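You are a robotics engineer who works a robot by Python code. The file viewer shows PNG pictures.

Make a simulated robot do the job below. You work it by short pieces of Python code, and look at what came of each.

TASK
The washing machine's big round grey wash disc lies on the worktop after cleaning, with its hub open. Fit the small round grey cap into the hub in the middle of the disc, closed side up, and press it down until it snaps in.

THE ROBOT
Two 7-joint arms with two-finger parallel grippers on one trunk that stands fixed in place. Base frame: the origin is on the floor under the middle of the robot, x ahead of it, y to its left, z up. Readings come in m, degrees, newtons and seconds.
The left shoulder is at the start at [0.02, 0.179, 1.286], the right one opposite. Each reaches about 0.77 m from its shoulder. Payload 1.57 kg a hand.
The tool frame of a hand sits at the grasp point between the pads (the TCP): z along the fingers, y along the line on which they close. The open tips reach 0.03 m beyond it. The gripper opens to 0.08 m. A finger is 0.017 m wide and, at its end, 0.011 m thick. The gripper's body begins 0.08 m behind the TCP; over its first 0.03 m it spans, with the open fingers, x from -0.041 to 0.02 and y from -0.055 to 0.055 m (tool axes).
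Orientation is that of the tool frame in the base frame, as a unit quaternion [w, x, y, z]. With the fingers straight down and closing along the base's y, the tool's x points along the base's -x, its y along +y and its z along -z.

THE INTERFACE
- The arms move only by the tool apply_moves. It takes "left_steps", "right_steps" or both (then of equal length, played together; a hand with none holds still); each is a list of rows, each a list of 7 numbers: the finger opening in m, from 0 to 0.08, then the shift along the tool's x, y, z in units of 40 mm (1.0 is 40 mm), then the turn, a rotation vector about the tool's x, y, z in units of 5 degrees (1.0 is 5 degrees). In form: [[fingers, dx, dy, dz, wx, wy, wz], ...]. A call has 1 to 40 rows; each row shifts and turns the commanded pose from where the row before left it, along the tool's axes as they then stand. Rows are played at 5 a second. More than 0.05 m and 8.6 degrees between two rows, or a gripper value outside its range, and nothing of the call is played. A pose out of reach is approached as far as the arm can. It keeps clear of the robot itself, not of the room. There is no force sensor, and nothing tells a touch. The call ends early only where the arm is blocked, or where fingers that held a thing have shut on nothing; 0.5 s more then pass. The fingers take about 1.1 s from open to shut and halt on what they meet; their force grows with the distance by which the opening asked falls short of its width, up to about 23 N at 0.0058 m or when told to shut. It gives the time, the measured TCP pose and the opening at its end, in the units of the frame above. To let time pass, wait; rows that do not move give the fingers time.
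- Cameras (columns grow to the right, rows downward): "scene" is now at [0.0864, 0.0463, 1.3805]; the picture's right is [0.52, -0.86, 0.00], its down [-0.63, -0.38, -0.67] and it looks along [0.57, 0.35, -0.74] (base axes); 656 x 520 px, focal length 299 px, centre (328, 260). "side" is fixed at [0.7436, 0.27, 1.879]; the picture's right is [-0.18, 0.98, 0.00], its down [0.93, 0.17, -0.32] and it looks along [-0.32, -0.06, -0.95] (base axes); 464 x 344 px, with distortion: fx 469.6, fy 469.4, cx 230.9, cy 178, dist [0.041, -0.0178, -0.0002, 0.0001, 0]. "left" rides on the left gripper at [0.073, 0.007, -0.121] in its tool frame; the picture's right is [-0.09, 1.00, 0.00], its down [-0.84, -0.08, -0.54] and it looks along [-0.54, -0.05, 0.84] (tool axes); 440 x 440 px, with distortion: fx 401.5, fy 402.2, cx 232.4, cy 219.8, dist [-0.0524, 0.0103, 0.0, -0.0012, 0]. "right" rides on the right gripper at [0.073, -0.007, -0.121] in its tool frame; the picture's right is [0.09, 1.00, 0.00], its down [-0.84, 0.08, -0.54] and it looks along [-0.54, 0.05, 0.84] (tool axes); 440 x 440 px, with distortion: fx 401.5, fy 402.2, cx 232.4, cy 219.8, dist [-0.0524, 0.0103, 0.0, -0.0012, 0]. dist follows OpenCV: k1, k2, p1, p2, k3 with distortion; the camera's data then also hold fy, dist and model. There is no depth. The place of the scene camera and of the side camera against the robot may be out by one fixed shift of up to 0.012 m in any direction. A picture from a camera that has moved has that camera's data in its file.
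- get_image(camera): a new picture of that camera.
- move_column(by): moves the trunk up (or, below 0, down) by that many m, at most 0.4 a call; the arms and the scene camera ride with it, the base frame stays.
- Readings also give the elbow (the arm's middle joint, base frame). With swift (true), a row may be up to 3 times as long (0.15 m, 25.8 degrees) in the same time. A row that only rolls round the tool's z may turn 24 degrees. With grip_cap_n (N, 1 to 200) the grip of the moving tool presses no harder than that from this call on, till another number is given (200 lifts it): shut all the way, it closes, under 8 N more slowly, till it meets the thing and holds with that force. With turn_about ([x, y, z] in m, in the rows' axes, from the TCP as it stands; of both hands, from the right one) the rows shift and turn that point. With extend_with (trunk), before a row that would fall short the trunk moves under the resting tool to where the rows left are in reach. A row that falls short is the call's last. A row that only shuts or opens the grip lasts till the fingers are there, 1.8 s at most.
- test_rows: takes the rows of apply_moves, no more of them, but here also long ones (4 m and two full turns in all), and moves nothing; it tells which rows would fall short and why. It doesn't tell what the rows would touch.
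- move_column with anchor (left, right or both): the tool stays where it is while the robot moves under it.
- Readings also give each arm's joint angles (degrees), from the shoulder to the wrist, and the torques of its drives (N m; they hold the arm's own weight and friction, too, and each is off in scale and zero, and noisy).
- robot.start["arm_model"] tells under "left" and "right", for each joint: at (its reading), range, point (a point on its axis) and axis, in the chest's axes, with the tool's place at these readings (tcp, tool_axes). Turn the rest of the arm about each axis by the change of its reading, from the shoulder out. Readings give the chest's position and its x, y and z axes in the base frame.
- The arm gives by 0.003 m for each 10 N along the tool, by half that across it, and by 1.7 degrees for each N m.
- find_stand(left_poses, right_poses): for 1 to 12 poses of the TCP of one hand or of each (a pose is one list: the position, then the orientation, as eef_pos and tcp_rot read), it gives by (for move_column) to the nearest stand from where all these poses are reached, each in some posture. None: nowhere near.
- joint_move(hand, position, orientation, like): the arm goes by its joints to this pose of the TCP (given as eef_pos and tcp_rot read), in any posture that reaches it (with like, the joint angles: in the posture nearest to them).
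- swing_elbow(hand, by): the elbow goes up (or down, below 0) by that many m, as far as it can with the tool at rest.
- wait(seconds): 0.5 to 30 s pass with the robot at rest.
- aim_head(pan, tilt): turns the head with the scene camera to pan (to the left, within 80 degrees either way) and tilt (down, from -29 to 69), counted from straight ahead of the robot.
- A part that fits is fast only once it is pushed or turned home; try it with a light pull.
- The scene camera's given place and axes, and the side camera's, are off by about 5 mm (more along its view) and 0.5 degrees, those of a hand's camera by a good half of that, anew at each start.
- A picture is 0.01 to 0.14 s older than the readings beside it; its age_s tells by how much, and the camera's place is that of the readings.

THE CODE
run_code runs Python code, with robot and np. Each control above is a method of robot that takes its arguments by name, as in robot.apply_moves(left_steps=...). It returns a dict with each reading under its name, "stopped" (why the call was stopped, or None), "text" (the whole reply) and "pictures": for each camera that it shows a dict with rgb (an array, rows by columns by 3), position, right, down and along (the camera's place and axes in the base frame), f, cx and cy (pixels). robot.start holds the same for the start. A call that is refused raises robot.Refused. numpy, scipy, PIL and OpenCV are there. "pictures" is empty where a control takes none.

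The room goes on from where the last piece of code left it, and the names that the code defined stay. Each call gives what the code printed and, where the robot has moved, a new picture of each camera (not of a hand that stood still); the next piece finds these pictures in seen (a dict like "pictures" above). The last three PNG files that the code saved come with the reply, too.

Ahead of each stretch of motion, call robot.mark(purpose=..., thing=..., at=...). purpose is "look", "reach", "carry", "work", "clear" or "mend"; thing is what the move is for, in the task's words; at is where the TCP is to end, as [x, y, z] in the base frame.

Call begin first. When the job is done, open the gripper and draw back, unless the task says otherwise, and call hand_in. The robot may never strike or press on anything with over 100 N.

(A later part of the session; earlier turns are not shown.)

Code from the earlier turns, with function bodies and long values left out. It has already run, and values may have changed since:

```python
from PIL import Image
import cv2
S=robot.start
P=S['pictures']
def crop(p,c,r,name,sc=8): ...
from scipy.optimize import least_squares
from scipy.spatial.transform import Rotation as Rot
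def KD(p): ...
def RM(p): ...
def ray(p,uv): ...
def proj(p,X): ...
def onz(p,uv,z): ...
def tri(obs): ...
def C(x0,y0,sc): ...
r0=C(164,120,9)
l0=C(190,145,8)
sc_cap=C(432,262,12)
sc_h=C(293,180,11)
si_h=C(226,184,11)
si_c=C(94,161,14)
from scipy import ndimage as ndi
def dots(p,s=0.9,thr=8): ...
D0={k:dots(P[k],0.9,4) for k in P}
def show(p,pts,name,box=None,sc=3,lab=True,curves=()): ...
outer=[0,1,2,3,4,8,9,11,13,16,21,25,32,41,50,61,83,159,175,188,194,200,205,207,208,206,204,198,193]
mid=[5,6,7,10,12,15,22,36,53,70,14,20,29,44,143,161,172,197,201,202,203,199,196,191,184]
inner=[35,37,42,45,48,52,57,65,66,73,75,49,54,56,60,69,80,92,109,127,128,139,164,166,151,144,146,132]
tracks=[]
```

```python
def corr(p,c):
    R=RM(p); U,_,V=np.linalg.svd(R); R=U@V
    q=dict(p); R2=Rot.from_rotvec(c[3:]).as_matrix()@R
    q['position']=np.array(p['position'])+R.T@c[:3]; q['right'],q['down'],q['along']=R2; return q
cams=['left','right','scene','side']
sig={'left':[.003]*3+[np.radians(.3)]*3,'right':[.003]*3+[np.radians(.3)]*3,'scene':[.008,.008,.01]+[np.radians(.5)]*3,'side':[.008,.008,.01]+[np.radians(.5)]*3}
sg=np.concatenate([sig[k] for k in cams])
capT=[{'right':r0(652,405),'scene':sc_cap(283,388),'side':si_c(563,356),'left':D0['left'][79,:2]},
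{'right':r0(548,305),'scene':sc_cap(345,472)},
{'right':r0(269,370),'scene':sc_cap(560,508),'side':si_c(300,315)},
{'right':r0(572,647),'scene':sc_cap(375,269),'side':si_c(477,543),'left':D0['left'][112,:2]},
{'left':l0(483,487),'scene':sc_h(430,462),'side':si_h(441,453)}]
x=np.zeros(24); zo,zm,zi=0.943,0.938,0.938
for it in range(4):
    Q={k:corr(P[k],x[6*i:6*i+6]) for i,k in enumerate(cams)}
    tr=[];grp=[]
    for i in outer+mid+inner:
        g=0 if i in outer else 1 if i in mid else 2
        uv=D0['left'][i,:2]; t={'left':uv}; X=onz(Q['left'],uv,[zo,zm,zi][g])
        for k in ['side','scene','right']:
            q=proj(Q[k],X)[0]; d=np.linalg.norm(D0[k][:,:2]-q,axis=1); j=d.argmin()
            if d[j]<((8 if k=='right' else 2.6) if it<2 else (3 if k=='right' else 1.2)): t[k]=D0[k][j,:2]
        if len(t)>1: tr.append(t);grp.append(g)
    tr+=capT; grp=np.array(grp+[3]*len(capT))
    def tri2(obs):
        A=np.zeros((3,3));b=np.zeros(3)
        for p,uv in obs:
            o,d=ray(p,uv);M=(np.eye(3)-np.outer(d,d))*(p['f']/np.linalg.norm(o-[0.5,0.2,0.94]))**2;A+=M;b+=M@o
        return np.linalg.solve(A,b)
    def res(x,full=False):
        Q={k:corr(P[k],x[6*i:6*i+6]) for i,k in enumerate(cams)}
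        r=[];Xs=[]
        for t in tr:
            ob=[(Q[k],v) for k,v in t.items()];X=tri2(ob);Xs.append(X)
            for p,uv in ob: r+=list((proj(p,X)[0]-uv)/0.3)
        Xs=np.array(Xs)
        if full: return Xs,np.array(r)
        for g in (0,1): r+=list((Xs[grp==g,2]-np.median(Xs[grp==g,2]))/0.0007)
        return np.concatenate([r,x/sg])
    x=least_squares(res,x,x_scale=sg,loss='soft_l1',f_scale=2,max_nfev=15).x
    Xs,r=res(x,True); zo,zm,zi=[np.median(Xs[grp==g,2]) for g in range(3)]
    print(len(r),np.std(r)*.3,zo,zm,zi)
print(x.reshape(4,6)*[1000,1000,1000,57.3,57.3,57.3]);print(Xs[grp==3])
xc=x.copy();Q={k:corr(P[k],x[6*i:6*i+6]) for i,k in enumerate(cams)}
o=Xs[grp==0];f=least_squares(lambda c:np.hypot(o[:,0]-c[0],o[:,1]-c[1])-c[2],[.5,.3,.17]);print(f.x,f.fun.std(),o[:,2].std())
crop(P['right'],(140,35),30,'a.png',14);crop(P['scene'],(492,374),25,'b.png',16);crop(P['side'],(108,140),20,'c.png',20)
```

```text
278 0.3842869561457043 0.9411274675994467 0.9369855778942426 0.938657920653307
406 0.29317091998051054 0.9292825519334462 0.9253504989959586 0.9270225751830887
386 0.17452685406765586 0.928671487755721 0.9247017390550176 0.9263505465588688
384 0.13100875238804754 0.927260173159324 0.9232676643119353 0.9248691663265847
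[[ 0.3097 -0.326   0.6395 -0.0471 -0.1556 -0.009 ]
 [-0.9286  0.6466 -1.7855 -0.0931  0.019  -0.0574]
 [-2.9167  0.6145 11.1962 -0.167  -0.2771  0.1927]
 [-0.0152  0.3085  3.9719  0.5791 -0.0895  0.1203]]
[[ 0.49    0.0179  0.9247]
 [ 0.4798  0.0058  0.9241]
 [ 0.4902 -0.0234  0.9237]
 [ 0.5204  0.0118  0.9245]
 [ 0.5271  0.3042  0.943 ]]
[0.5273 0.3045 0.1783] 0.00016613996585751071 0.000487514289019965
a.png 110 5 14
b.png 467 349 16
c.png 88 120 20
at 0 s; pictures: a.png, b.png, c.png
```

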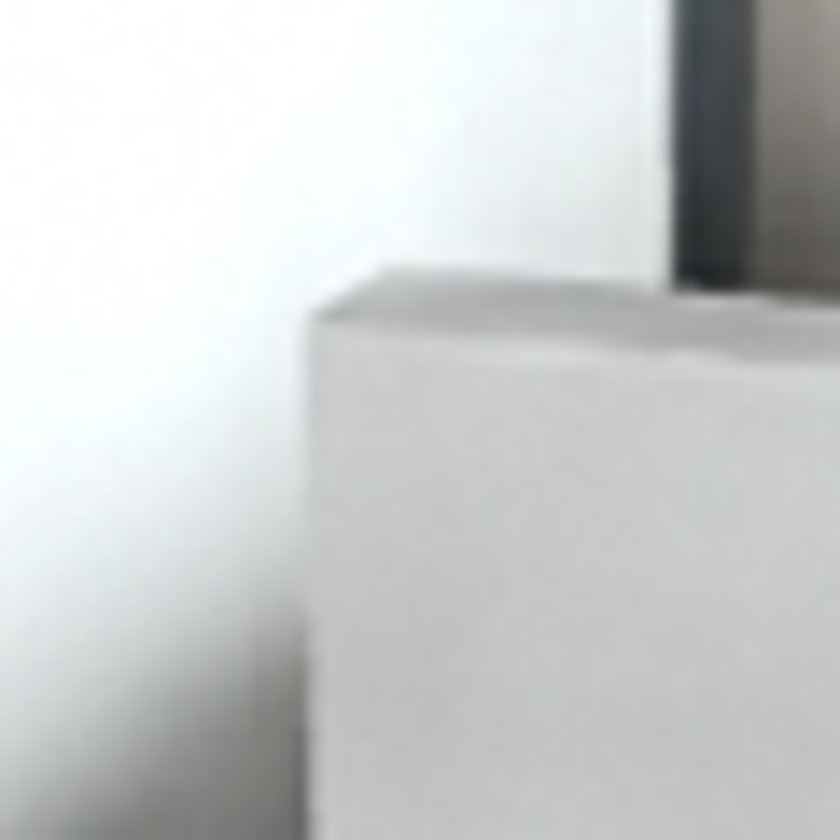

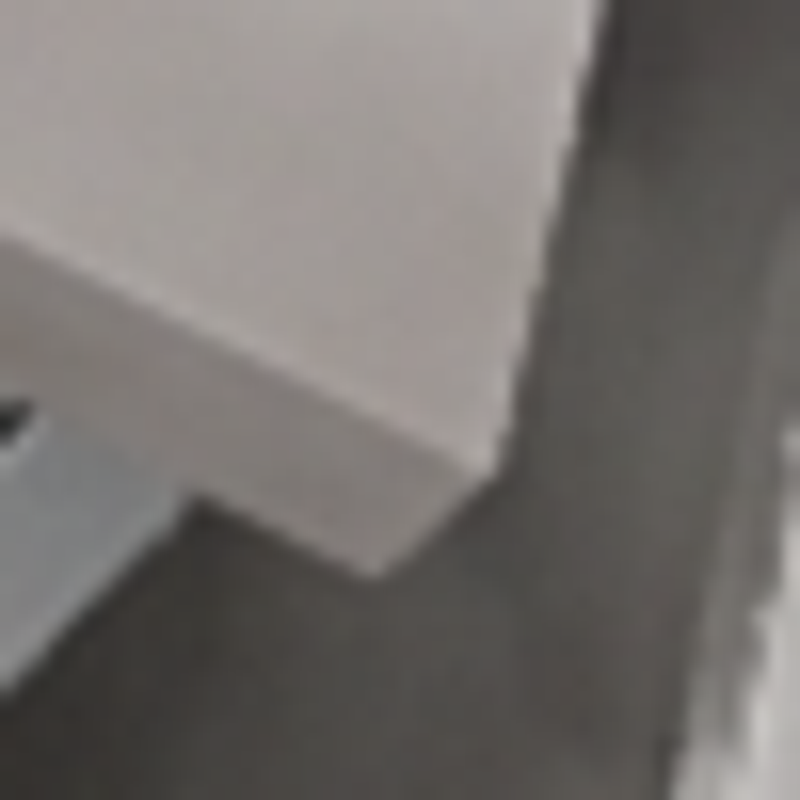

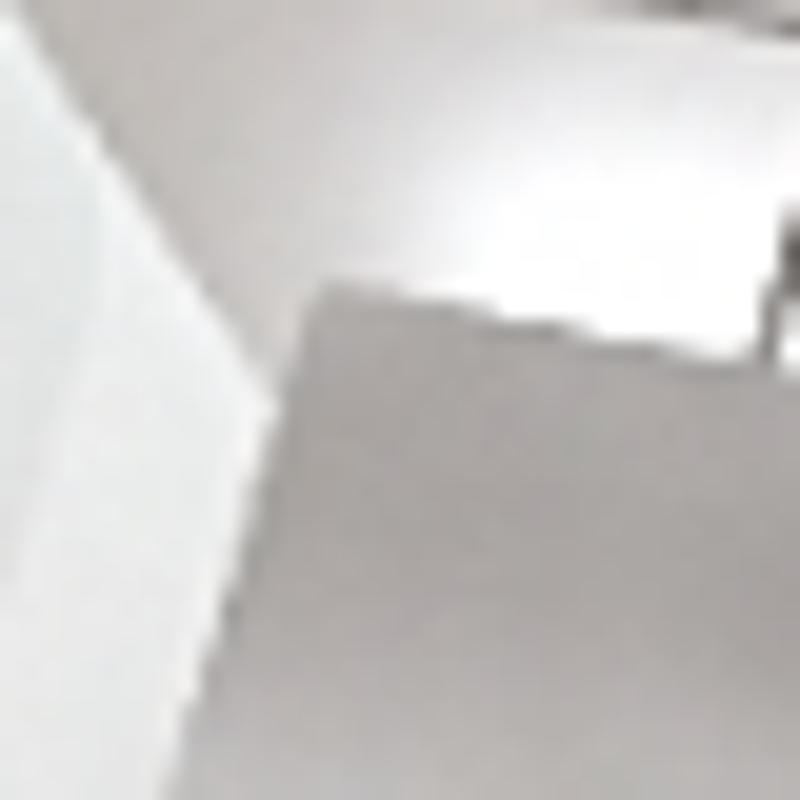

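```python
corner={'right':C(110,5,14)(308,320),'scene':C(467,349,16)(497,477),'side':C(88,120,20)(322,278)}
print('corner',tri([(Q[k],v) for k,v in corner.items()]))
def circ(c,r,n=200):
    a=np.linspace(0,2*np.pi,n,endpoint=False); return np.c_[c[0]+r*np.cos(a),c[1]+r*np.sin(a),np.full(n,c[2])]
def fitc(obs,x0):
    def f(x):
        r=[]
        for p,uv in obs:
            X=onz(p,uv,x[2]); r.append(np.hypot(X[0]-x[0],X[1]-x[1])-x[3])
        return np.array(r)*1000
    s=least_squares(f,x0); return s.x,np.round(s.fun,1)
hub_obs=[(Q['left'],l0(*q)) for q in [(490,371),(400,391),(600,398),(690,470),(727,560),(700,665),(620,735),(500,768),(400,760),(290,690),(255,570)]]+\
 [(Q['scene'],sc_h(*q)) for q in [(263,370),(300,300),(430,266),(540,295),(430,482),(320,455),(520,466)]]+\
 [(Q['side'],si_h(*q)) for q in [(455,243),(570,280),(638,410),(330,287),(600,535),(460,595),(272,420)]]
hc,e=fitc(hub_obs,[.527,.304,.965,.031]);print(hc,e)
cap_obs=[(Q['right'],r0(*q)) for q in [(440,187),(300,228),(200,325),(162,450),(200,580),(320,690),(470,728),(640,668),(745,480),(700,320),(580,220)]]+\
 [(Q['scene'],sc_cap(*q)) for q in [(215,360),(260,470),(360,555),(480,588),(590,562),(650,480),(260,275)]]+\
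 [(Q['side'],si_c(*q)) for q in [(630,420),(590,530),(420,615),(270,575),(207,440),(520,590)]]
cc,e=fitc(cap_obs,[.5,0,.92,.031]);print(cc,e)
show(Q['right'],[],'a.png',(164,120,264,220),9,curves=[proj(Q['right'],circ(cc,cc[3]))])
show(Q['scene'],[],'b.png',(432,262,502,332),12,curves=[proj(Q['scene'],circ(cc,cc[3]))])
show(Q['left'],[],'c.png',(0,160,70,230),12,curves=[proj(Q['left'],circ(cc,cc[3]))])
```

```text
corner (array([ 0.3782, -0.0824,  0.9082]), [array([-0.5, -0.2]), array([-0.6, -0.3]), array([-0.2, -0. ])])
[0.5266 0.3041 0.9674 0.0328] [-0.6 -1.  -1.4 -1.   0.2  1.   0.6  0.2  0.9  1.  -0.3 -0.6  0.1 -0.8
 -1.1  0.9  0.6  0.7  0.2  1.4  0.9 -0.2  0.4 -1.3 -0.8]
[ 0.5015 -0.0027  0.9206  0.0321] [ 0.5  0.  -0.3 -0.  -0.1  0.   0.8  0.2 -0.1 -0.1  0.  -0.3 -0.6  0.5
  0.4 -0.4  0.  -0.3 -0.2  0.4 -0.7  0.2 -0.4  0.3]
at 0 s; pictures: a.png, b.png, c.png
```

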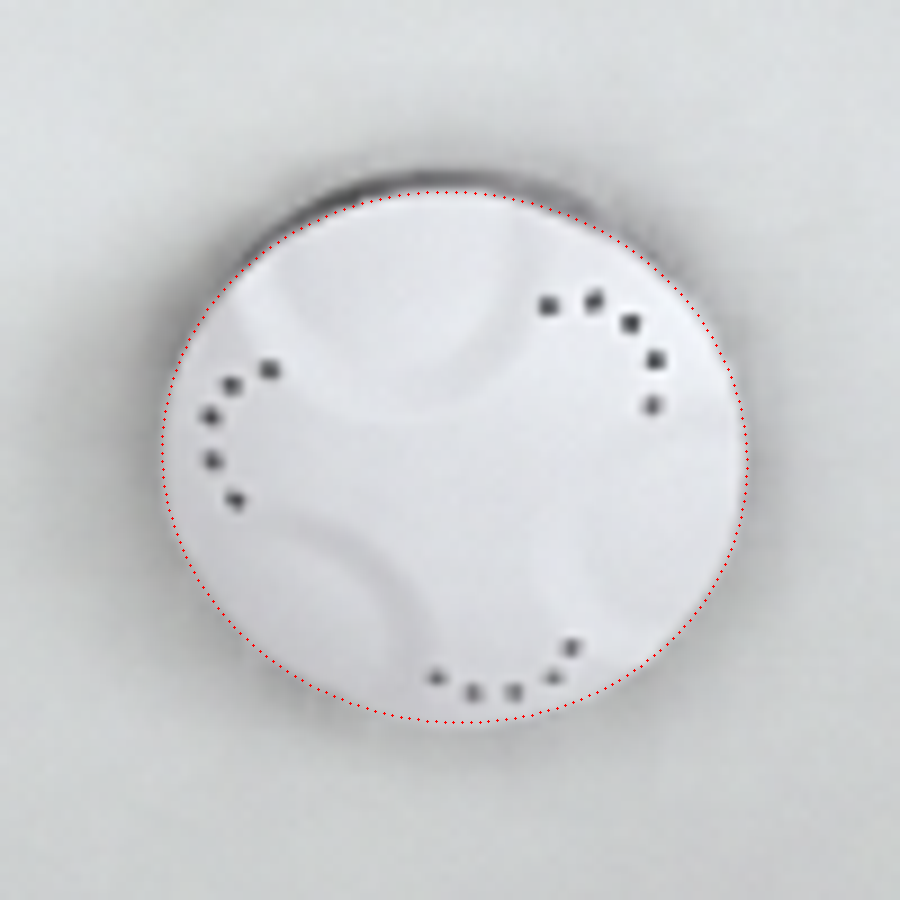

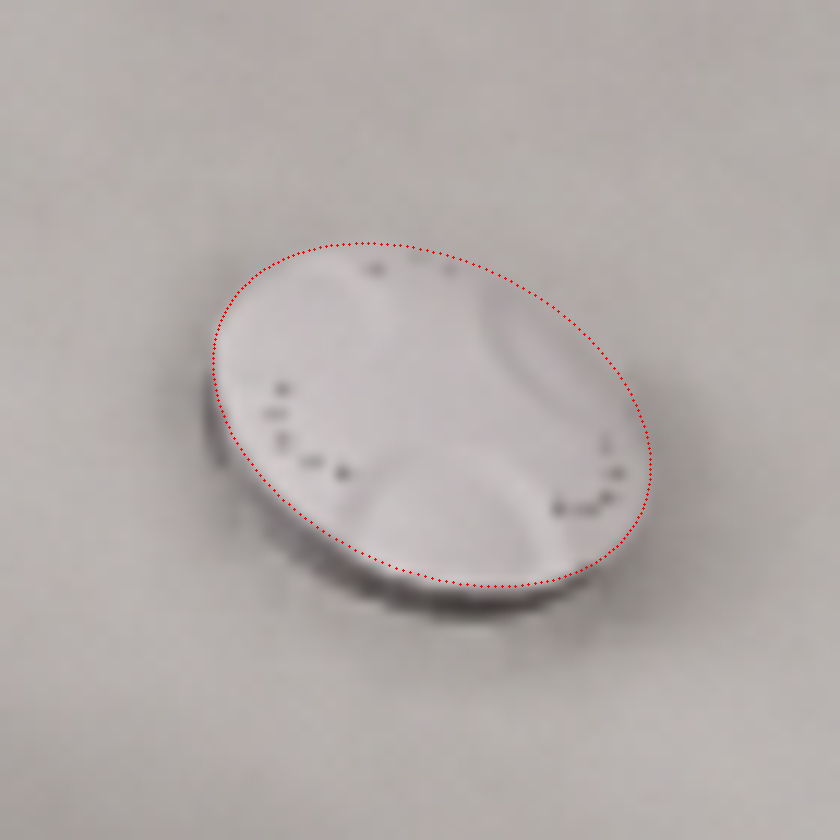

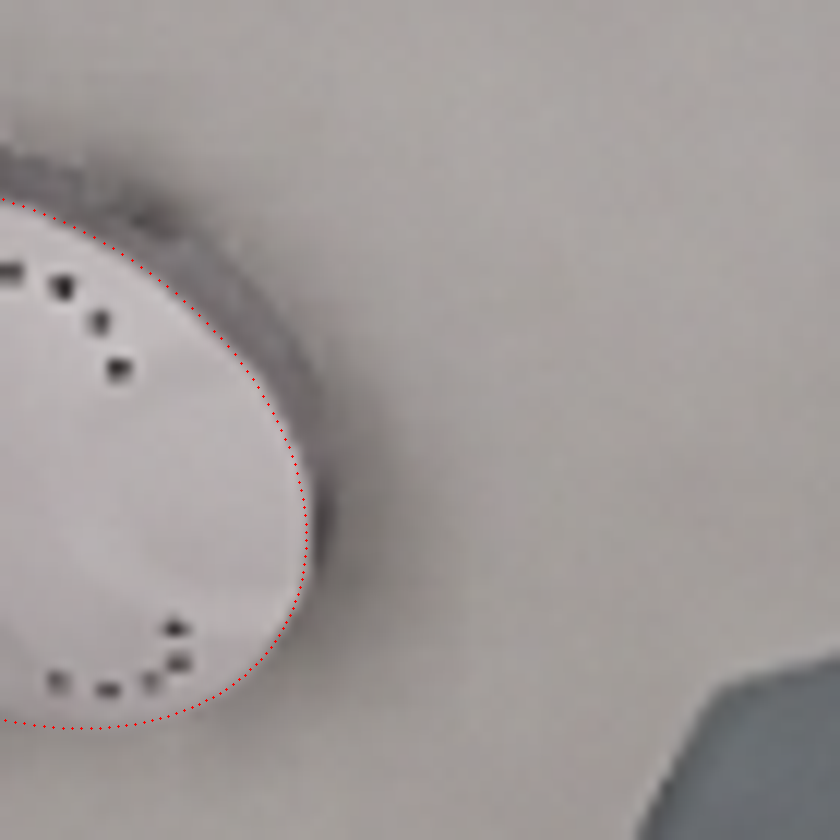

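```python
qd=[0,0,1,0]
poses=[[0.5015,-0.003,0.945]+qd,[0.5015,-0.003,1.04]+qd,[0.527,0.304,1.05]+qd,[0.527,0.304,0.99]+qd]
for kw in ({'left_poses':poses},{'right_poses':poses}):
    try: print(robot.find_stand(**kw)['text'])
    except Exception as e: print('ERR',e)
def Rq(q): return Rot.from_quat([q[1],q[2],q[3],q[0]])
Rd=Rq(qd)
def rows_from(st,hand,pts,op,Rt=None):
    p=np.array(st[hand+'_eef_pos'],float);R0=Rq(st[hand+'_tcp_rot']);R=R0
    Rt=Rd if Rt is None else Rt
    rv=(R0.inv()*Rt).as_rotvec();n=len(pts);out=[]
    ops=np.broadcast_to(op,(n,))
    for i,q in enumerate(pts):
        Rn=R0*Rot.from_rotvec(rv*(i+1)/n)
        d=R.inv().apply(np.array(q)-p)/0.04;w=np.degrees((R.inv()*Rn).as_rotvec())/5
        out.append([float(ops[i])]+[float(a) for a in d]+[float(a) for a in w]);p=np.array(q);R=Rn
    return out
def ease(n):
    t=np.arange(1,n+1)/n; return 3*t*t-2*t**3
def bez(cp,n):
    cp=np.array(cp,float)
    from math import comb
    m=len(cp)-1;t=np.linspace(0,1,400)[:,None]
    B=sum(comb(m,k)*t**k*(1-t)**(m-k)*cp[k] for k in range(m+1))
    s=np.r_[0,np.cumsum(np.linalg.norm(np.diff(B,axis=0),axis=1))]
    return np.array([np.interp(ease(n)*s[-1],s,B[:,k]) for k in range(3)]).T
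Lr=rows_from(S,'left',bez([S['left_eef_pos'],[0.49,0.02,1.16],[0.5015,-0.003,1.0]],15),0.08)
Rr=rows_from(S,'right',bez([S['right_eef_pos'],[0.38,-0.22,1.16]],15),0.08)
print(np.abs(np.array(Lr)).max(0))
print(robot.test_rows(left_steps=Lr,right_steps=Rr)['text'])
def T2B(st,hand,X): return Rq(st[hand+'_tcp_rot']).apply(X)+np.array(st[hand+'_eef_pos'])
fp=np.array([[sx*0.0085,sy*y,z] for sx in(1,-1) for sy in (1,-1) for y in (0.04,0.051) for z in (0.03,0.0)])
show(P['left'],proj(P['left'],T2B(S,'left',fp)),'a.png',(40,140,180,260),8)
show(P['left'],proj(P['left'],T2B(S,'left',fp)),'b.png',(290,125,430,245),8)
print(fp)
print(S['left_eef_pos'],S['left_tcp_rot'])
show(Q['scene'],proj(Q['scene'],T2B(S,'left',fp)),'c.png',(200,20,340,180),6)
```

```text
by: None
by: None
[0.08   0.4014 0.8695 0.6954 0.0015 0.     0.    ]
left hand would fall short: row 8, 9, 10, 11, 12, 13, 14 (row 8: joint 1, 2 at its end (1 is at the shoulder); short by 0.023 m and 0.0 degrees; the last pose is in reach with the trunk moved by -0.1 m; with extend_with the robot looks for a place from which the rows are in reach)
[[ 0.0085  0.04    0.03  ]
 [ 0.0085  0.04    0.    ]
 [ 0.0085  0.051   0.03  ]
 [ 0.0085  0.051   0.    ]
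 [ 0.0085 -0.04    0.03  ]
 [ 0.0085 -0.04    0.    ]
 [ 0.0085 -0.051   0.03  ]
 [ 0.0085 -0.051   0.    ]
 [-0.0085  0.04    0.03  ]
 [-0.0085  0.04    0.    ]
 [-0.0085  0.051   0.03  ]
 [-0.0085  0.051   0.    ]
 [-0.0085 -0.04    0.03  ]
 [-0.0085 -0.04    0.    ]
 [-0.0085 -0.051   0.03  ]
 [-0.0085 -0.051   0.    ]]
[0.3619, 0.2985, 1.2225] [0.0, 0.0, 1.0, -0.001]
at 0 s; pictures: scene, side, a.png, b.png, c.png
```

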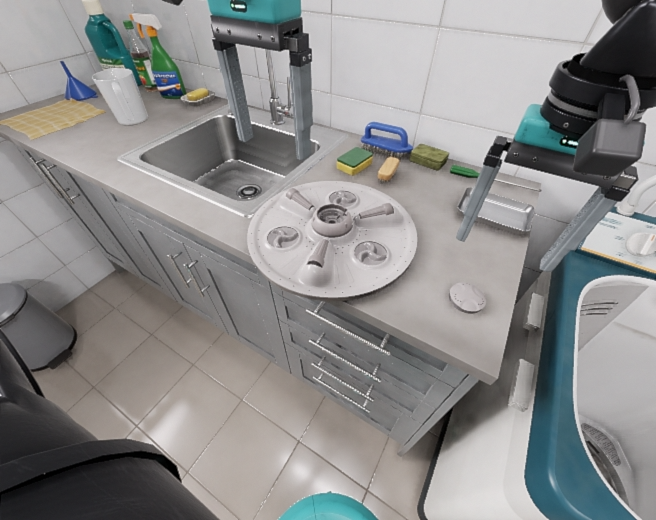

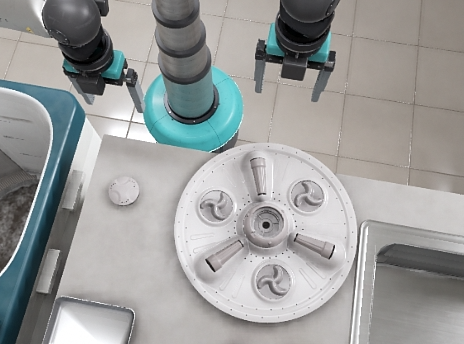

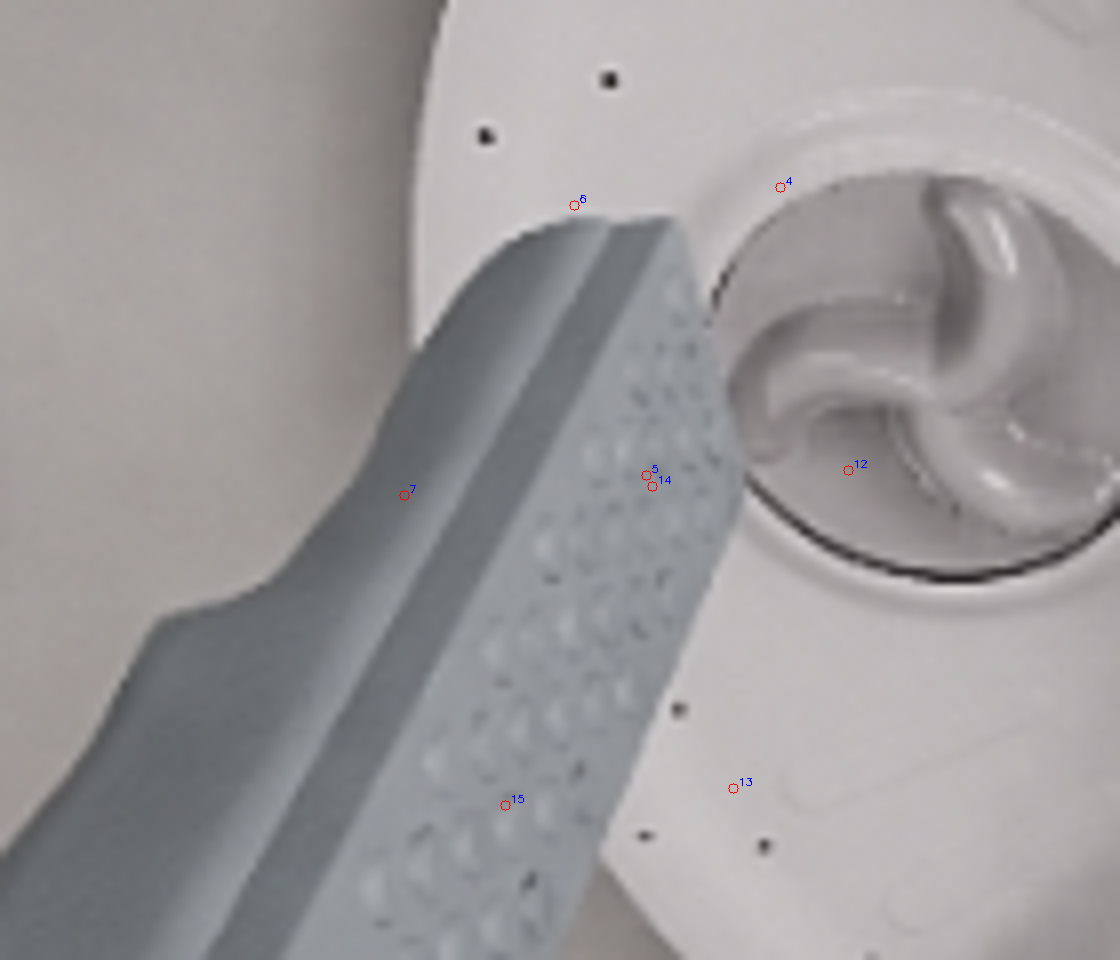

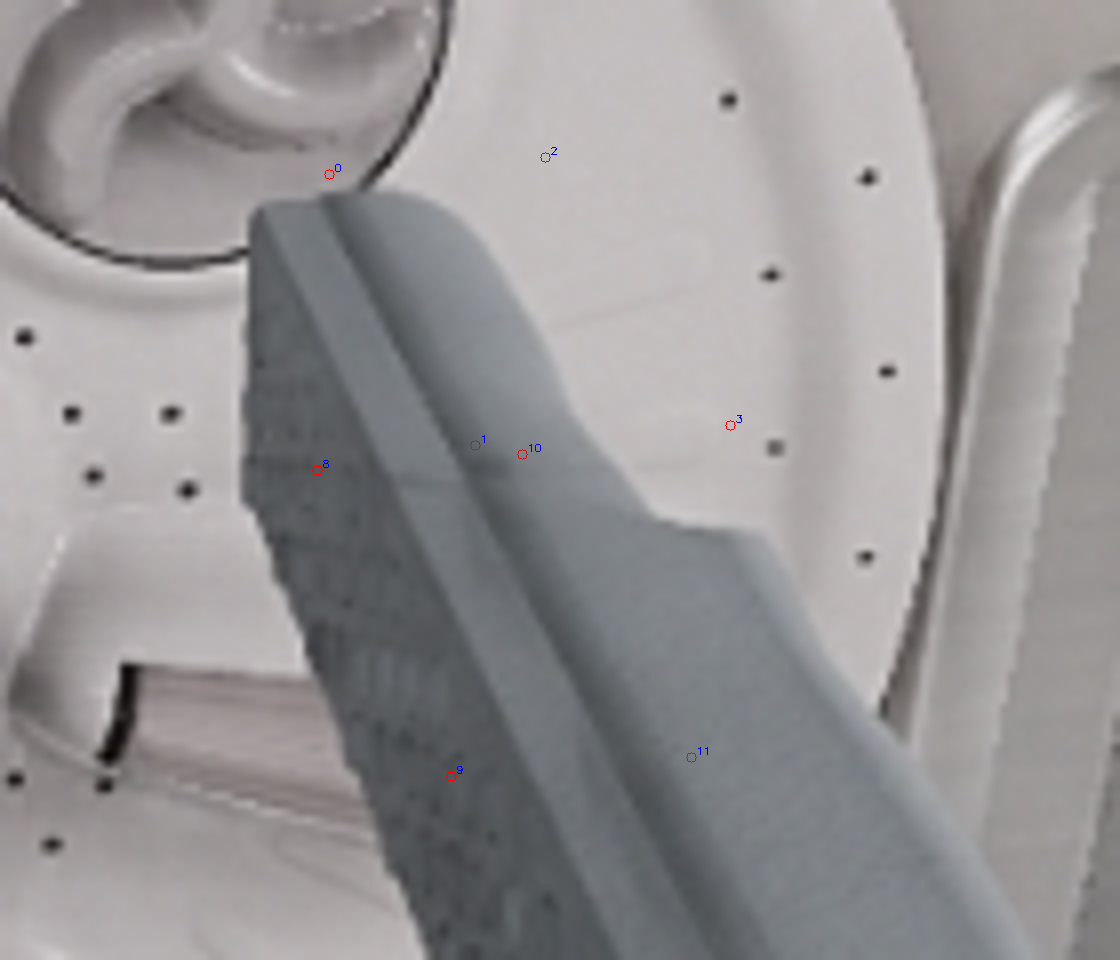

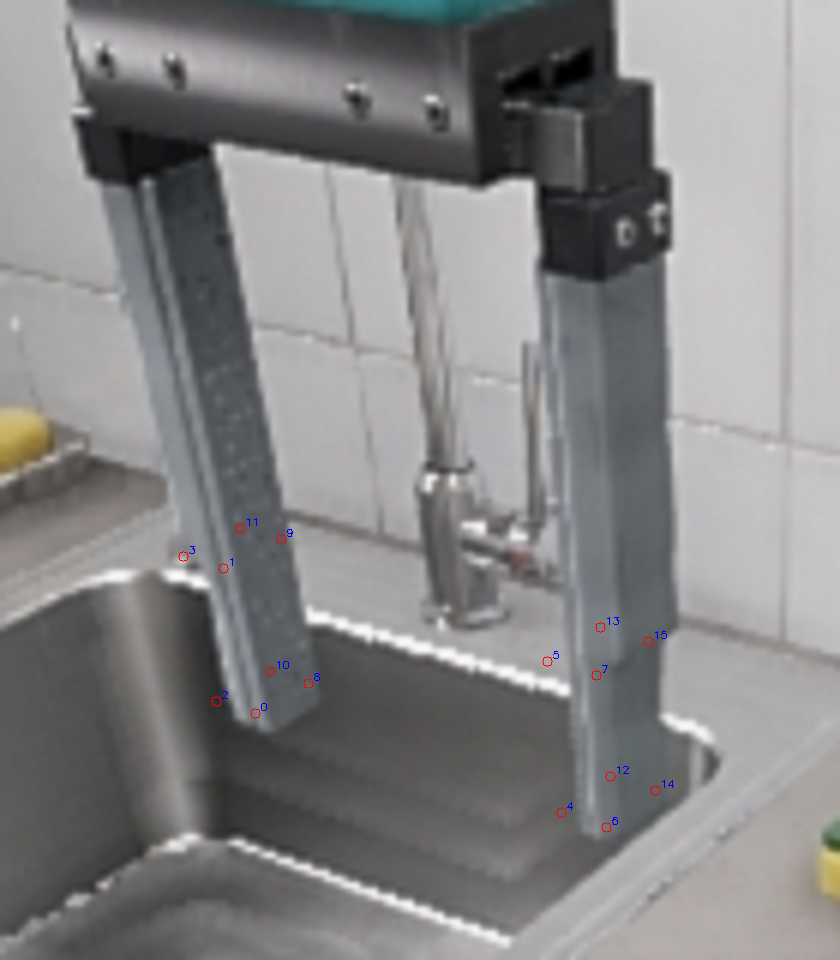

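```python
AM=S['arm_model']
def fk(hand,q,chest=np.array(S['chest position'])):
    m=AM[hand];R=np.eye(3);t=np.zeros(3);pts=[]
    for i in range(7):
        a=np.array(m['axis'][i]);a/=np.linalg.norm(a);p=np.array(m['point'][i])
        pts.append(R@p+t+chest)
        Ri=Rot.from_rotvec(a*np.radians(q[i]-m['at'][i])).as_matrix()
        t=R@(p-Ri@p)+t;R=R@Ri
    return R@np.array(m['tcp'])+t+chest,R@np.array(m['tool_axes']).T,np.array(pts)
def ik(hand,p,R,q0,dz=0):
    rg=np.array(AM[hand]['range']);ch=np.array(S['chest position'])+[0,0,dz]
    def f(q):
        a,B,_=fk(hand,q,ch);return np.r_[(a-p)*1000,np.degrees(Rot.from_matrix(B@R.as_matrix().T).as_rotvec())*3,(q-q0)*1e-3]
    s=least_squares(f,np.clip(q0,rg[:,0]+.1,rg[:,1]-.1),bounds=(rg[:,0],rg[:,1]),max_nfev=60)
    return s.x,np.linalg.norm(s.fun[:6]),fk(hand,s.x,ch)[2][3]
rng=np.random.default_rng(0)
for hand in('left','right'):
  rg=np.array(AM[hand]['range'])
  for p in poses:
    print(hand,p[:3],robot.find_stand(**{hand+'_poses':[p]})['text'])
for p in (poses[0],poses[3]):
    rg=np.array(AM['left']['range'])
    for k in range(14):
        q,e,el=ik('left',np.array(p[:3]),Rd,rng.uniform(rg[:,0],rg[:,1]))
        if e<3: print(p[:3],np.round(q),round(e,1),el)
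```

```text
left [0.5015, -0.003, 0.945] by: None
left [0.5015, -0.003, 1.04] by: None
left [0.527, 0.304, 1.05] by: 0.0
left [0.527, 0.304, 0.99] by: -0.1
right [0.5015, -0.003, 0.945] by: -0.1
right [0.5015, -0.003, 1.04] by: 0.0
right [0.527, 0.304, 1.05] by: None
right [0.527, 0.304, 0.99] by: None
[0.5015, -0.003, 0.945] [  95.   -6. -141.   50.  133.  -57.   40.] 0.0 [0.3087 0.133  1.2868]
[0.5015, -0.003, 0.945] [  67.    3.  -73.   50. -118.   87. -136.] 0.0 [0.2928 0.1666 1.1812]
[0.5015, -0.003, 0.945] [  74.    4.  -87.   50. -103.   81. -133.] 0.0 [0.301 0.171 1.205]
[0.5015, -0.003, 0.945] [  77.    4.  -94.   50.  -97.   78. -133.] 0.0 [0.3039 0.1709 1.216 ]
[0.5015, -0.003, 0.945] [ 61.  -0. -57.  50.  47. -93.  40.] 0.0 [0.2823 0.155  1.1588]
[0.5015, -0.003, 0.945] [ 67.   3. -72.  50.  62. -87.  44.] 0.0 [0.2925 0.1664 1.1803]
[0.5015, -0.003, 0.945] [ 70.   3. -79.  50.  69. -84.  46.] 0.0 [0.2968 0.1696 1.1919]
[0.527, 0.304, 0.99] [ 62.  31. -42.  52.  51. -98.   7.] 0.0 [0.2576 0.3158 1.1824]
[0.527, 0.304, 0.99] [ 65.  34. -53.  52.  60. -94.  10.] 0.0 [0.2576 0.3248 1.1953]
[0.527, 0.304, 0.99] [ 75. -11.  78.  51. 107.  88. 140.] 0.0 [0.3033 0.1536 1.2181]
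[0.527, 0.304, 0.99] [ 60.  30. -38.  52.  47. -99.   6.] 0.0 [0.2578 0.311  1.1769]
[0.527, 0.304, 0.99] [102.   0. 147.  51.  39.  59. 150.] 0.0 [0.3099 0.1976 1.3206]
[0.527, 0.304, 0.99] [ 96.  -6. 128.  51.  60.  66. 143.] 0.0 [0.3122 0.1725 1.2976]
at 0 s; pictures: scene, side
```

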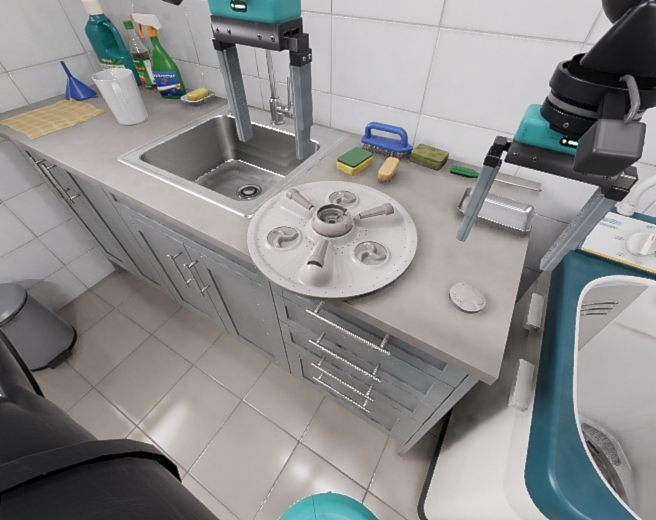

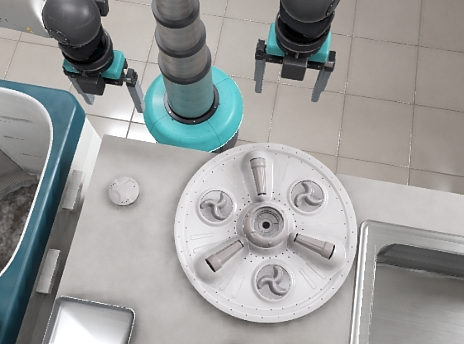

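```python
q0=np.array(S['left_joint angles'])
for dz in (0,-0.08):
  for like in ([75,4,-80,55,70,-90,45],[85,4,-100,55,90,-80,45]):
    q1,e,el=ik('left',np.array([0.5015,-0.003,1.03]),Rd,np.array(like,float),dz)
    print(dz,np.round(q1),e,el)
    ch=np.array(S['chest position'])+[0,0,dz]
    for s in np.linspace(0,1,9):
        a,B,pt=fk('left',q0+(q1-q0)*s,ch);print('  ',round(s,2),a,B[:,2],pt[3])
for cp in ([[0.40,0.30,1.05],[0.5015,-0.003,1.02]],[[0.28,0.25,1.05],[0.5015,-0.003,1.02]],[[0.5015,-0.003,1.02]],[[0.30,0.1,1.1],[0.5015,-0.003,1.02]]):
    Lr=rows_from(S,'left',bez([S['left_eef_pos']]+cp,16),0.08)
    Rr=rows_from(S,'right',bez([S['right_eef_pos'],[0.38,-0.24,1.16]],16),0.08)
    print(robot.test_rows(left_steps=Lr,right_steps=Rr)['text'])
```

```text
0 [ 78.   6. -76.  58.  73. -94.  50.] 4.80517684964667e-06 [0.3073 0.1847 1.2308]
   0.0 [0.3606 0.299  1.2236] [ 0.001  -0.0008 -1.    ] [0.1129 0.4072 1.4453]
   0.12 [0.3529 0.388  1.2045] [ 0.094  -0.113  -0.9891] [0.0663 0.4489 1.3918]
   0.25 [0.3437 0.4326 1.1459] [ 0.1358 -0.246  -0.9597] [0.0468 0.4695 1.3198]
   0.38 [0.3527 0.4217 1.0697] [ 0.1216 -0.3857 -0.9146] [0.0598 0.4671 1.2452]
   0.5 [0.382  0.36   1.0043] [ 0.0497 -0.495  -0.8675] [0.1022 0.442  1.1847]
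   0.62 [0.4202 0.2656 0.9681] [-0.0609 -0.5276 -0.8473] [0.1635 0.3966 1.1511]
   0.75 [0.4541 0.1622 0.9645] [-0.1558 -0.4496 -0.8795] [0.2281 0.3348 1.1505]
   0.88 [0.4797 0.0696 0.9867] [-0.156  -0.2602 -0.9529] [0.2801 0.2622 1.1802]
   1.0 [ 0.5015 -0.003   1.03  ] [ 0. -0. -1.] [0.3073 0.1847 1.2308]
0 [ 88.   7. -97.  58.  92. -83.  51.] 4.217994323218605e-05 [0.3121 0.1871 1.2724]
   0.0 [0.3606 0.299  1.2236] [ 0.001  -0.0008 -1.    ] [0.1129 0.4072 1.4453]
   0.12 [0.3509 0.3842 1.2004] [ 0.0904 -0.1524 -0.9842] [0.0641 0.4492 1.392 ]
   0.25 [0.3436 0.4194 1.1382] [ 0.1381 -0.3223 -0.9365] [0.0454 0.4697 1.3192]
   0.38 [0.3571 0.3953 1.0628] [ 0.125 -0.486 -0.865] [0.0623 0.4668 1.2453]
   0.5 [0.3888 0.3208 1.0034] [ 0.0421 -0.6018 -0.7975] [0.1103 0.4409 1.1888]
   0.62 [0.4233 0.2195 0.9746] [-0.0868 -0.6235 -0.777 ] [0.1762 0.3949 1.1632]
   0.75 [0.4496 0.1198 0.9735] [-0.1934 -0.5205 -0.8317] [0.2421 0.3335 1.1731]
   0.88 [0.4715 0.0435 0.9915] [-0.185  -0.297  -0.9368] [0.2913 0.2622 1.2136]
   1.0 [ 0.5015 -0.003   1.03  ] [ 0. -0. -1.] [0.3121 0.1871 1.2724]
-0.08 [  84.    6.  -71.   59.   75. -103.   50.] 0.0005154941244279289 [0.3119 0.1821 1.1869]
   0.0 [0.3606 0.299  1.1436] [ 0.001  -0.0008 -1.    ] [0.1129 0.4072 1.3653]
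   0.12 [0.3514 0.3863 1.1322] [ 0.0986 -0.1147 -0.9885] [0.0647 0.4489 1.3124]
   0.25 [0.343  0.4296 1.0817] [ 0.1458 -0.255  -0.9559] [0.0457 0.4695 1.2404]
   0.38 [0.3554 0.4185 1.0149] [ 0.1361 -0.4032 -0.9049] [0.0617 0.4671 1.1669]
   0.5 [0.3896 0.3581 0.9605] [ 0.0652 -0.5189 -0.8523] [0.1085 0.4418 1.1096]
   0.62 [0.432  0.2656 0.9366] [-0.0481 -0.5537 -0.8314] [0.1738 0.3961 1.0822]
   0.75 [0.4673 0.1634 0.9453] [-0.147  -0.473  -0.8687] [0.2402 0.3339 1.0899]
   0.88 [0.4895 0.0707 0.9787] [-0.1506 -0.2754 -0.9495] [0.2905 0.2605 1.1288]
   1.0 [ 0.5015 -0.003   1.03  ] [-0. -0. -1.] [0.3119 0.1821 1.1869]
-0.08 [ 93.   7. -88.  59.  92. -93.  51.] 0.00021921190866716286 [0.3119 0.1888 1.2232]
   0.0 [0.3606 0.299  1.1436] [ 0.001  -0.0008 -1.    ] [0.1129 0.4072 1.3653]
   0.12 [0.3499 0.3829 1.1291] [ 0.0952 -0.1474 -0.9845] [0.0629 0.4489 1.3132]
   0.25 [0.3432 0.4184 1.0764] [ 0.1468 -0.3185 -0.9365] [0.0445 0.4695 1.2413]
   0.38 [0.3594 0.3971 1.0111] [ 0.1372 -0.4864 -0.8629] [0.0633 0.4671 1.169 ]
   0.5 [0.3956 0.327  0.9623] [ 0.0563 -0.6064 -0.7932] [0.1141 0.4421 1.1157]
   0.62 [0.4349 0.2295 0.9446] [-0.0723 -0.6309 -0.7725] [0.1824 0.3969 1.0953]
   0.75 [0.4639 0.1303 0.9551] [-0.1795 -0.5292 -0.8293] [0.249  0.3359 1.1118]
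   0.88 [0.4829 0.0501 0.984 ] [-0.1744 -0.3045 -0.9364] [0.2961 0.2646 1.1592]
   1.0 [ 0.5015 -0.003   1.03  ] [ 0. -0. -1.] [0.3119 0.1888 1.2232]
left hand would fall short: row 10, 11, 12, 13, 14, 15, 16 (row 10: joint 1, 2 at its end (1 is at the shoulder); short by 0.035 m and 0.0 degrees; the last pose is in reach with the trunk moved by -0.1 m; with extend_with the robot looks for a place from which the rows are in reach)
left hand would fall short: row 10, 11, 12, 13, 14, 15, 16 (row 10: joint 1, 2 at its end (1 is at the shoulder); short by 0.021 m and 0.0 degrees; the last pose is in reach with the trunk moved by -0.1 m; with extend_with the robot looks for a place from which the rows are in reach)
left hand would fall short: row 9, 10, 11, 12, 13, 14, 15, 16 (row 9: joint 1, 2 at its end (1 is at the shoulder); short by 0.008 m and 0.0 degrees; the last pose is in reach with the trunk moved by -0.1 m; with extend_with the robot looks for a place from which the rows are in reach)
left hand would fall short: row 10, 11, 12, 13, 14, 15, 16 (row 10: joint 1, 2 at its end (1 is at the shoulder); short by 0.032 m and 0.0 degrees; the last pose is in reach with the trunk moved by -0.1 m; with extend_with the robot looks for a place from which the rows are in reach)
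at 0 s; pictures: scene, side
```

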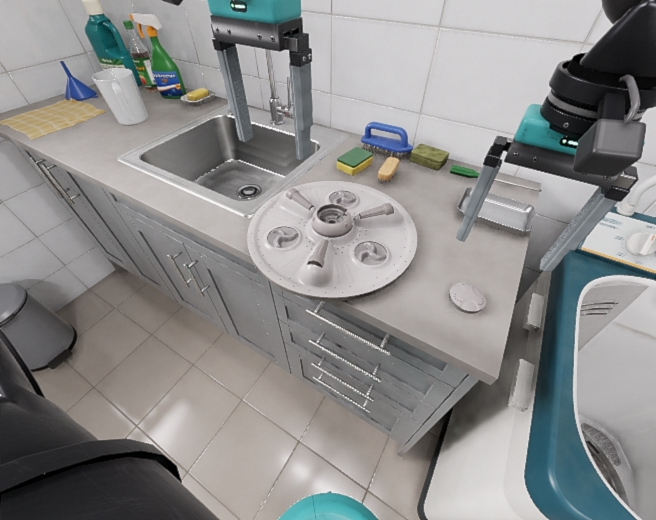

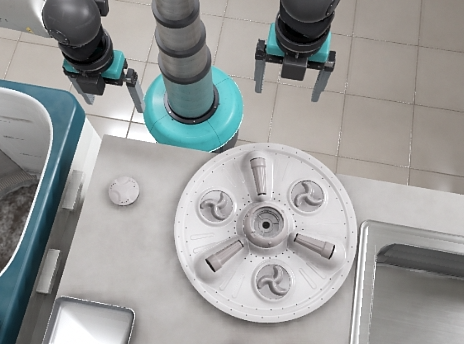

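```python
print(robot.test_rows(right_steps=rows_from(S,'right',bez([S['right_eef_pos'],[0.5015,0.003,0.943]],12),0.08))['text'])
print(robot.test_rows(left_steps=rows_from(S,'left',bez([S['left_eef_pos'],[0.527,0.304,0.98]],12),0.08))['text'])
p0=np.array(S['left_eef_pos'])
for xy in ([0.5015,-0.003],[0.48,0.02]):
 for z in (1.08,1.11,1.14):
  for like in ([75,4,-60,55,60,-100,45],[80,4,-80,55,80,-90,45],[95,4,-110,55,110,-80,45],[105,0,-135,55,130,-70,45]):
    p1=np.array(xy+[z]);q1,e,el=ik('left',p1,Rd,np.array(like,float))
    A=np.array([fk('left',q0+(q1-q0)*s)[0] for s in np.linspace(0,1,30)])
    u=(p1-p0)/np.linalg.norm(p1-p0);tt=np.clip((A-p0)@u,0,np.linalg.norm(p1-p0));dev=np.linalg.norm(A-p0-tt[:,None]*u,axis=1).max()
    print(p1,np.round(q1),round(e,1),'minz',round(A[:,2].min(),3),'sink',round(z-A[:,2].min(),3),'dev',round(dev,3))
```

```text
every row is in reach
left hand would fall short: row 9, 10, 11, 12 (row 9: joint 1, 2 at its end (1 is at the shoulder); short by 0.006 m and 0.0 degrees; another posture of the arm reaches the last pose; with extend_with the robot looks for a place from which the rows are in reach)
[ 0.5015 -0.003   1.08  ] [  76.    4.  -61.   59.   63. -106.   48.] 0.0 minz 0.991 sink 0.089 dev 0.213
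[ 0.5015 -0.003   1.08  ] [ 85.   7. -79.  59.  81. -96.  51.] 0.0 minz 1.001 sink 0.079 dev 0.197
[ 0.5015 -0.003   1.08  ] [ 100.    6. -108.   59.  107.  -80.   50.] 0.0 minz 1.013 sink 0.067 dev 0.173
[ 0.5015 -0.003   1.08  ] [ 110.    0. -131.   59.  131.  -69.   44.] 0.0 minz 1.02 sink 0.06 dev 0.157
[ 0.5015 -0.003   1.11  ] [  80.    3.  -60.   59.   65. -108.   48.] 0.0 minz 1.01 sink 0.1 dev 0.204
[ 0.5015 -0.003   1.11  ] [ 88.   7. -78.  59.  82. -99.  51.] 0.0 minz 1.02 sink 0.09 dev 0.188
[ 0.5015 -0.003   1.11  ] [ 101.    6. -105.   59.  107.  -85.   50.] 0.0 minz 1.031 sink 0.079 dev 0.168
[ 0.5015 -0.003   1.11  ] [ 112.    1. -128.   59.  130.  -73.   44.] 0.0 minz 1.038 sink 0.072 dev 0.152
[ 0.5015 -0.003   1.14  ] [  83.    2.  -58.   57.   65. -111.   48.] 0.0 minz 1.027 sink 0.113 dev 0.195
[ 0.5015 -0.003   1.14  ] [  91.    6.  -76.   57.   83. -102.   50.] 0.0 minz 1.037 sink 0.103 dev 0.18
[ 0.5015 -0.003   1.14  ] [102.   6. -99.  57. 104. -90.  50.] 0.0 minz 1.046 sink 0.094 dev 0.164
[ 0.5015 -0.003   1.14  ] [ 115.    1. -126.   57.  131.  -77.   43.] 0.0 minz 1.052 sink 0.088 dev 0.149
[0.48 0.02 1.08] [  75.   12.  -64.   72.   68. -107.   53.] 0.0 minz 1.008 sink 0.072 dev 0.193
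[0.48 0.02 1.08] [ 85.  15. -80.  72.  83. -96.  56.] 0.0 minz 1.019 sink 0.061 dev 0.178
[0.48 0.02 1.08] [ 100.   14. -106.   72.  104.  -80.   55.] 0.0 minz 1.032 sink 0.048 dev 0.157
[0.48 0.02 1.08] [ 114.    6. -132.   72.  129.  -65.   47.] 0.0 minz 1.044 sink 0.036 dev 0.136
[0.48 0.02 1.11] [  80.   12.  -65.   71.   72. -108.   54.] 0.0 minz 1.029 sink 0.081 dev 0.18
[0.48 0.02 1.11] [  87.   14.  -78.   71.   84. -100.   56.] 0.0 minz 1.037 sink 0.073 dev 0.169
[0.48 0.02 1.11] [ 102.   14. -103.   71.  104.  -84.   55.] 0.0 minz 1.05 sink 0.06 dev 0.15
[0.48 0.02 1.11] [ 116.    7. -129.   71.  129.  -69.   47.] 0.0 minz 1.061 sink 0.049 dev 0.131
[0.48 0.02 1.14] [  82.   11.  -62.   70.   73. -111.   54.] 0.0 minz 1.046 sink 0.094 dev 0.171
[0.48 0.02 1.14] [  90.   14.  -76.   70.   85. -103.   56.] 0.0 minz 1.055 sink 0.085 dev 0.16
[0.48 0.02 1.14] [ 104.   14. -100.   70.  105.  -88.   55.] 0.0 minz 1.066 sink 0.074 dev 0.143
[0.48 0.02 1.14] [ 117.    9. -123.   70.  125.  -75.   48.] 0.0 minz 1.075 sink 0.065 dev 0.129
at 0 s; pictures: scene, side
```

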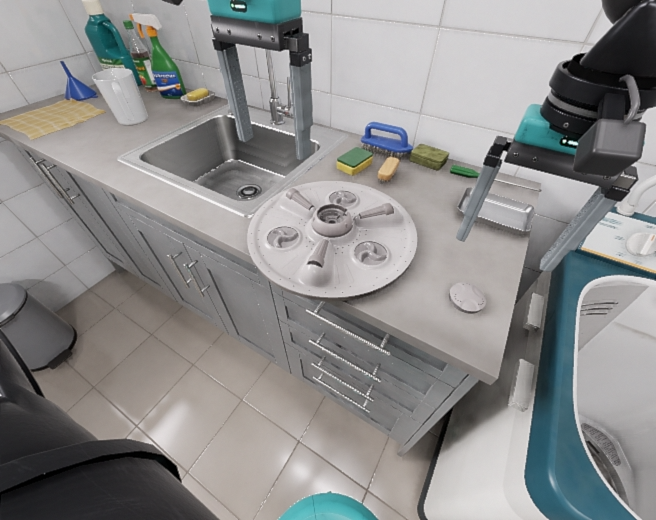

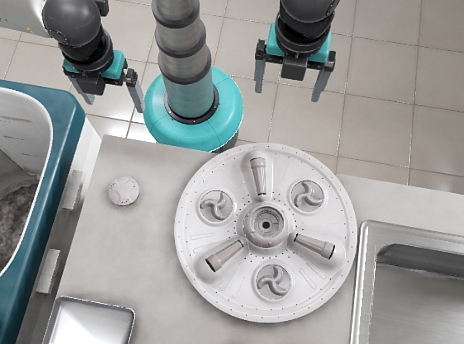

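```python
p1=np.array([0.46,0.02,1.08]);q1,e,el=ik('left',p1,Rd,np.array([95,17,-100,80,100,-82,60.]))
A=np.array([fk('left',q0+(q1-q0)*s)[0] for s in np.linspace(0,1,12)]);print(q1,e,el);print(A)
robot.mark(purpose='clear',thing='room for the left hand over the small round grey cap',at=[0.37,-0.22,1.16])
r=robot.apply_moves(right_steps=rows_from(S,'right',bez([S['right_eef_pos'],[0.37,-0.22,1.16]],9),0.08))
print(r['text'])
print(robot.find_stand(left_poses=poses)['text'], robot.find_stand(left_poses=[list(p1)+qd])['text'])
```

```text
[  97.3701   17.1882 -100.514    79.0261   98.5504  -83.2339   60.6808] 1.2422800079619986e-06 [0.3047 0.2395 1.3175]
[[0.3606 0.299  1.2236]
 [0.3496 0.3564 1.2135]
 [0.3392 0.3897 1.1843]
 [0.3378 0.3952 1.1435]
 [0.3484 0.373  1.1015]
 [0.3683 0.3274 1.0674]
 [0.3915 0.2657 1.0466]
 [0.4116 0.1972 1.0393]
 [0.4255 0.1316 1.0419]
 [0.4346 0.0771 1.05  ]
 [0.4441 0.0393 1.0617]
 [0.46   0.02   1.08  ]]
t: 2.3
left_eef_pos: [0.3619, 0.2985, 1.2224]
left_tcp_rot: [0.0, 0.0, 1.0, -0.001]
left_opening: 0.08
left_joint angles: [-22.6, 126.1, 29.5, 104.0, 122.6, -84.2, 28.7]
left_joint torques: [7.76, 6.89, 3.88, -2.87, -0.13, -0.07, 0.01]
left_elbow: [0.1144, 0.4068, 1.4451]
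right_eef_pos: [0.3687, -0.2205, 1.1603]
right_tcp_rot: [0.0, -0.001, 1.0, 0.001]
right_opening: 0.0801
right_joint angles: [94.6, 59.1, -78.8, 111.6, 98.0, -103.2, 53.6]
right_joint torques: [8.95, -1.6, 4.96, -0.91, 0.04, 0.09, 0.02]
right_elbow: [0.1908, -0.4149, 1.3046]
right joints allow a turn about the tool's z of: [120.0, -220.0]
trunk travel left (down, up): [-0.339, 0.231]
chest position: [-0.0001, 0.0009, 1.2859]
chest axes: [[1.0, 0.0, 0.0], [0.0, 1.0, 0.0], [0.0, 0.0, 1.0]]
head pan, tilt: [31.2, 47.9]
by: -0.1 by: 0.0
at 2 s; pictures: scene, right, side
```

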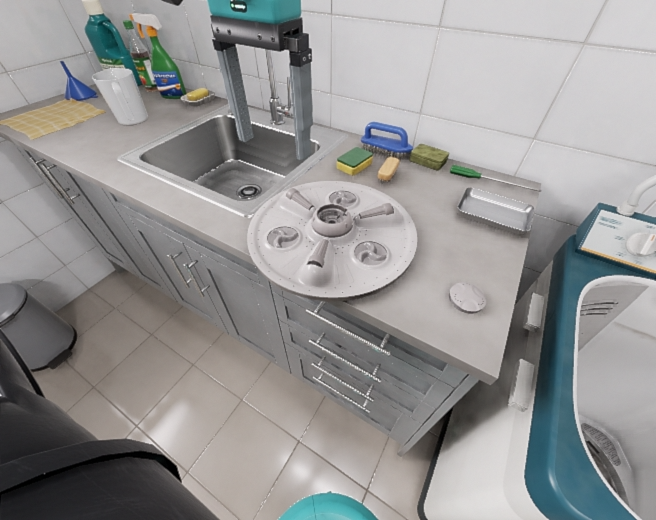

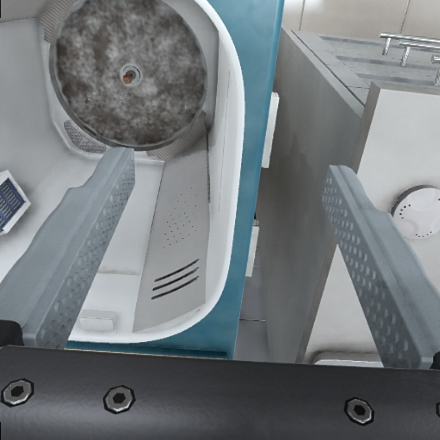

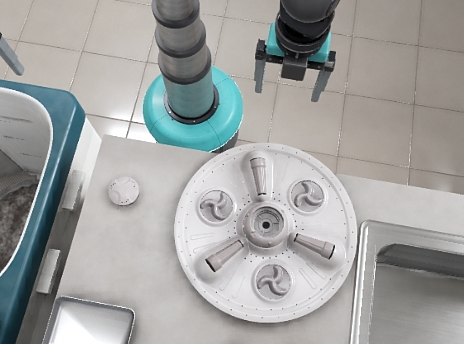

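```python
st1=r;P1=dict(seen)
robot.mark(purpose='reach',thing='small round grey cap',at=[0.5015,0.0,0.946])
try:
    r=robot.joint_move(hand='left',position=[0.46,0.02,1.08],orientation=[0,0,1,0],like=[float(a) for a in q1])
    print(r['text'])
except robot.Refused as e: print('refused',e)
```

```text
t: 6.7
left_eef_pos: [0.46, 0.02, 1.0791]
left_tcp_rot: [-0.003, 0.0, 1.0, 0.001]
left_opening: 0.08
left_joint angles: [95.3, 17.3, -97.3, 78.6, 96.3, -85.7, 60.6]
left_joint torques: [13.68, -0.07, 4.74, -0.79, -0.16, -0.14, 0.02]
left_elbow: [0.3045, 0.24, 1.3044]
right_eef_pos: [0.3689, -0.2201, 1.1605]
right_tcp_rot: [0.0, 0.0, 1.0, 0.001]
right_opening: 0.0801
right_joint angles: [94.7, 59.0, -78.7, 111.5, 98.0, -103.3, 53.7]
right_joint torques: [9.57, -1.63, 4.74, -0.96, 0.06, 0.19, 0.07]
right_elbow: [0.1922, -0.4175, 1.3073]
trunk travel left (down, up): [-0.339, 0.231]
chest position: [-0.0001, 0.001, 1.2855]
chest axes: [[1.0, 0.0, 0.0], [0.0, 1.0, 0.0], [0.0, 0.0, 1.0]]
head pan, tilt: [31.2, 47.9]
at 7 s; pictures: scene, left, side
```

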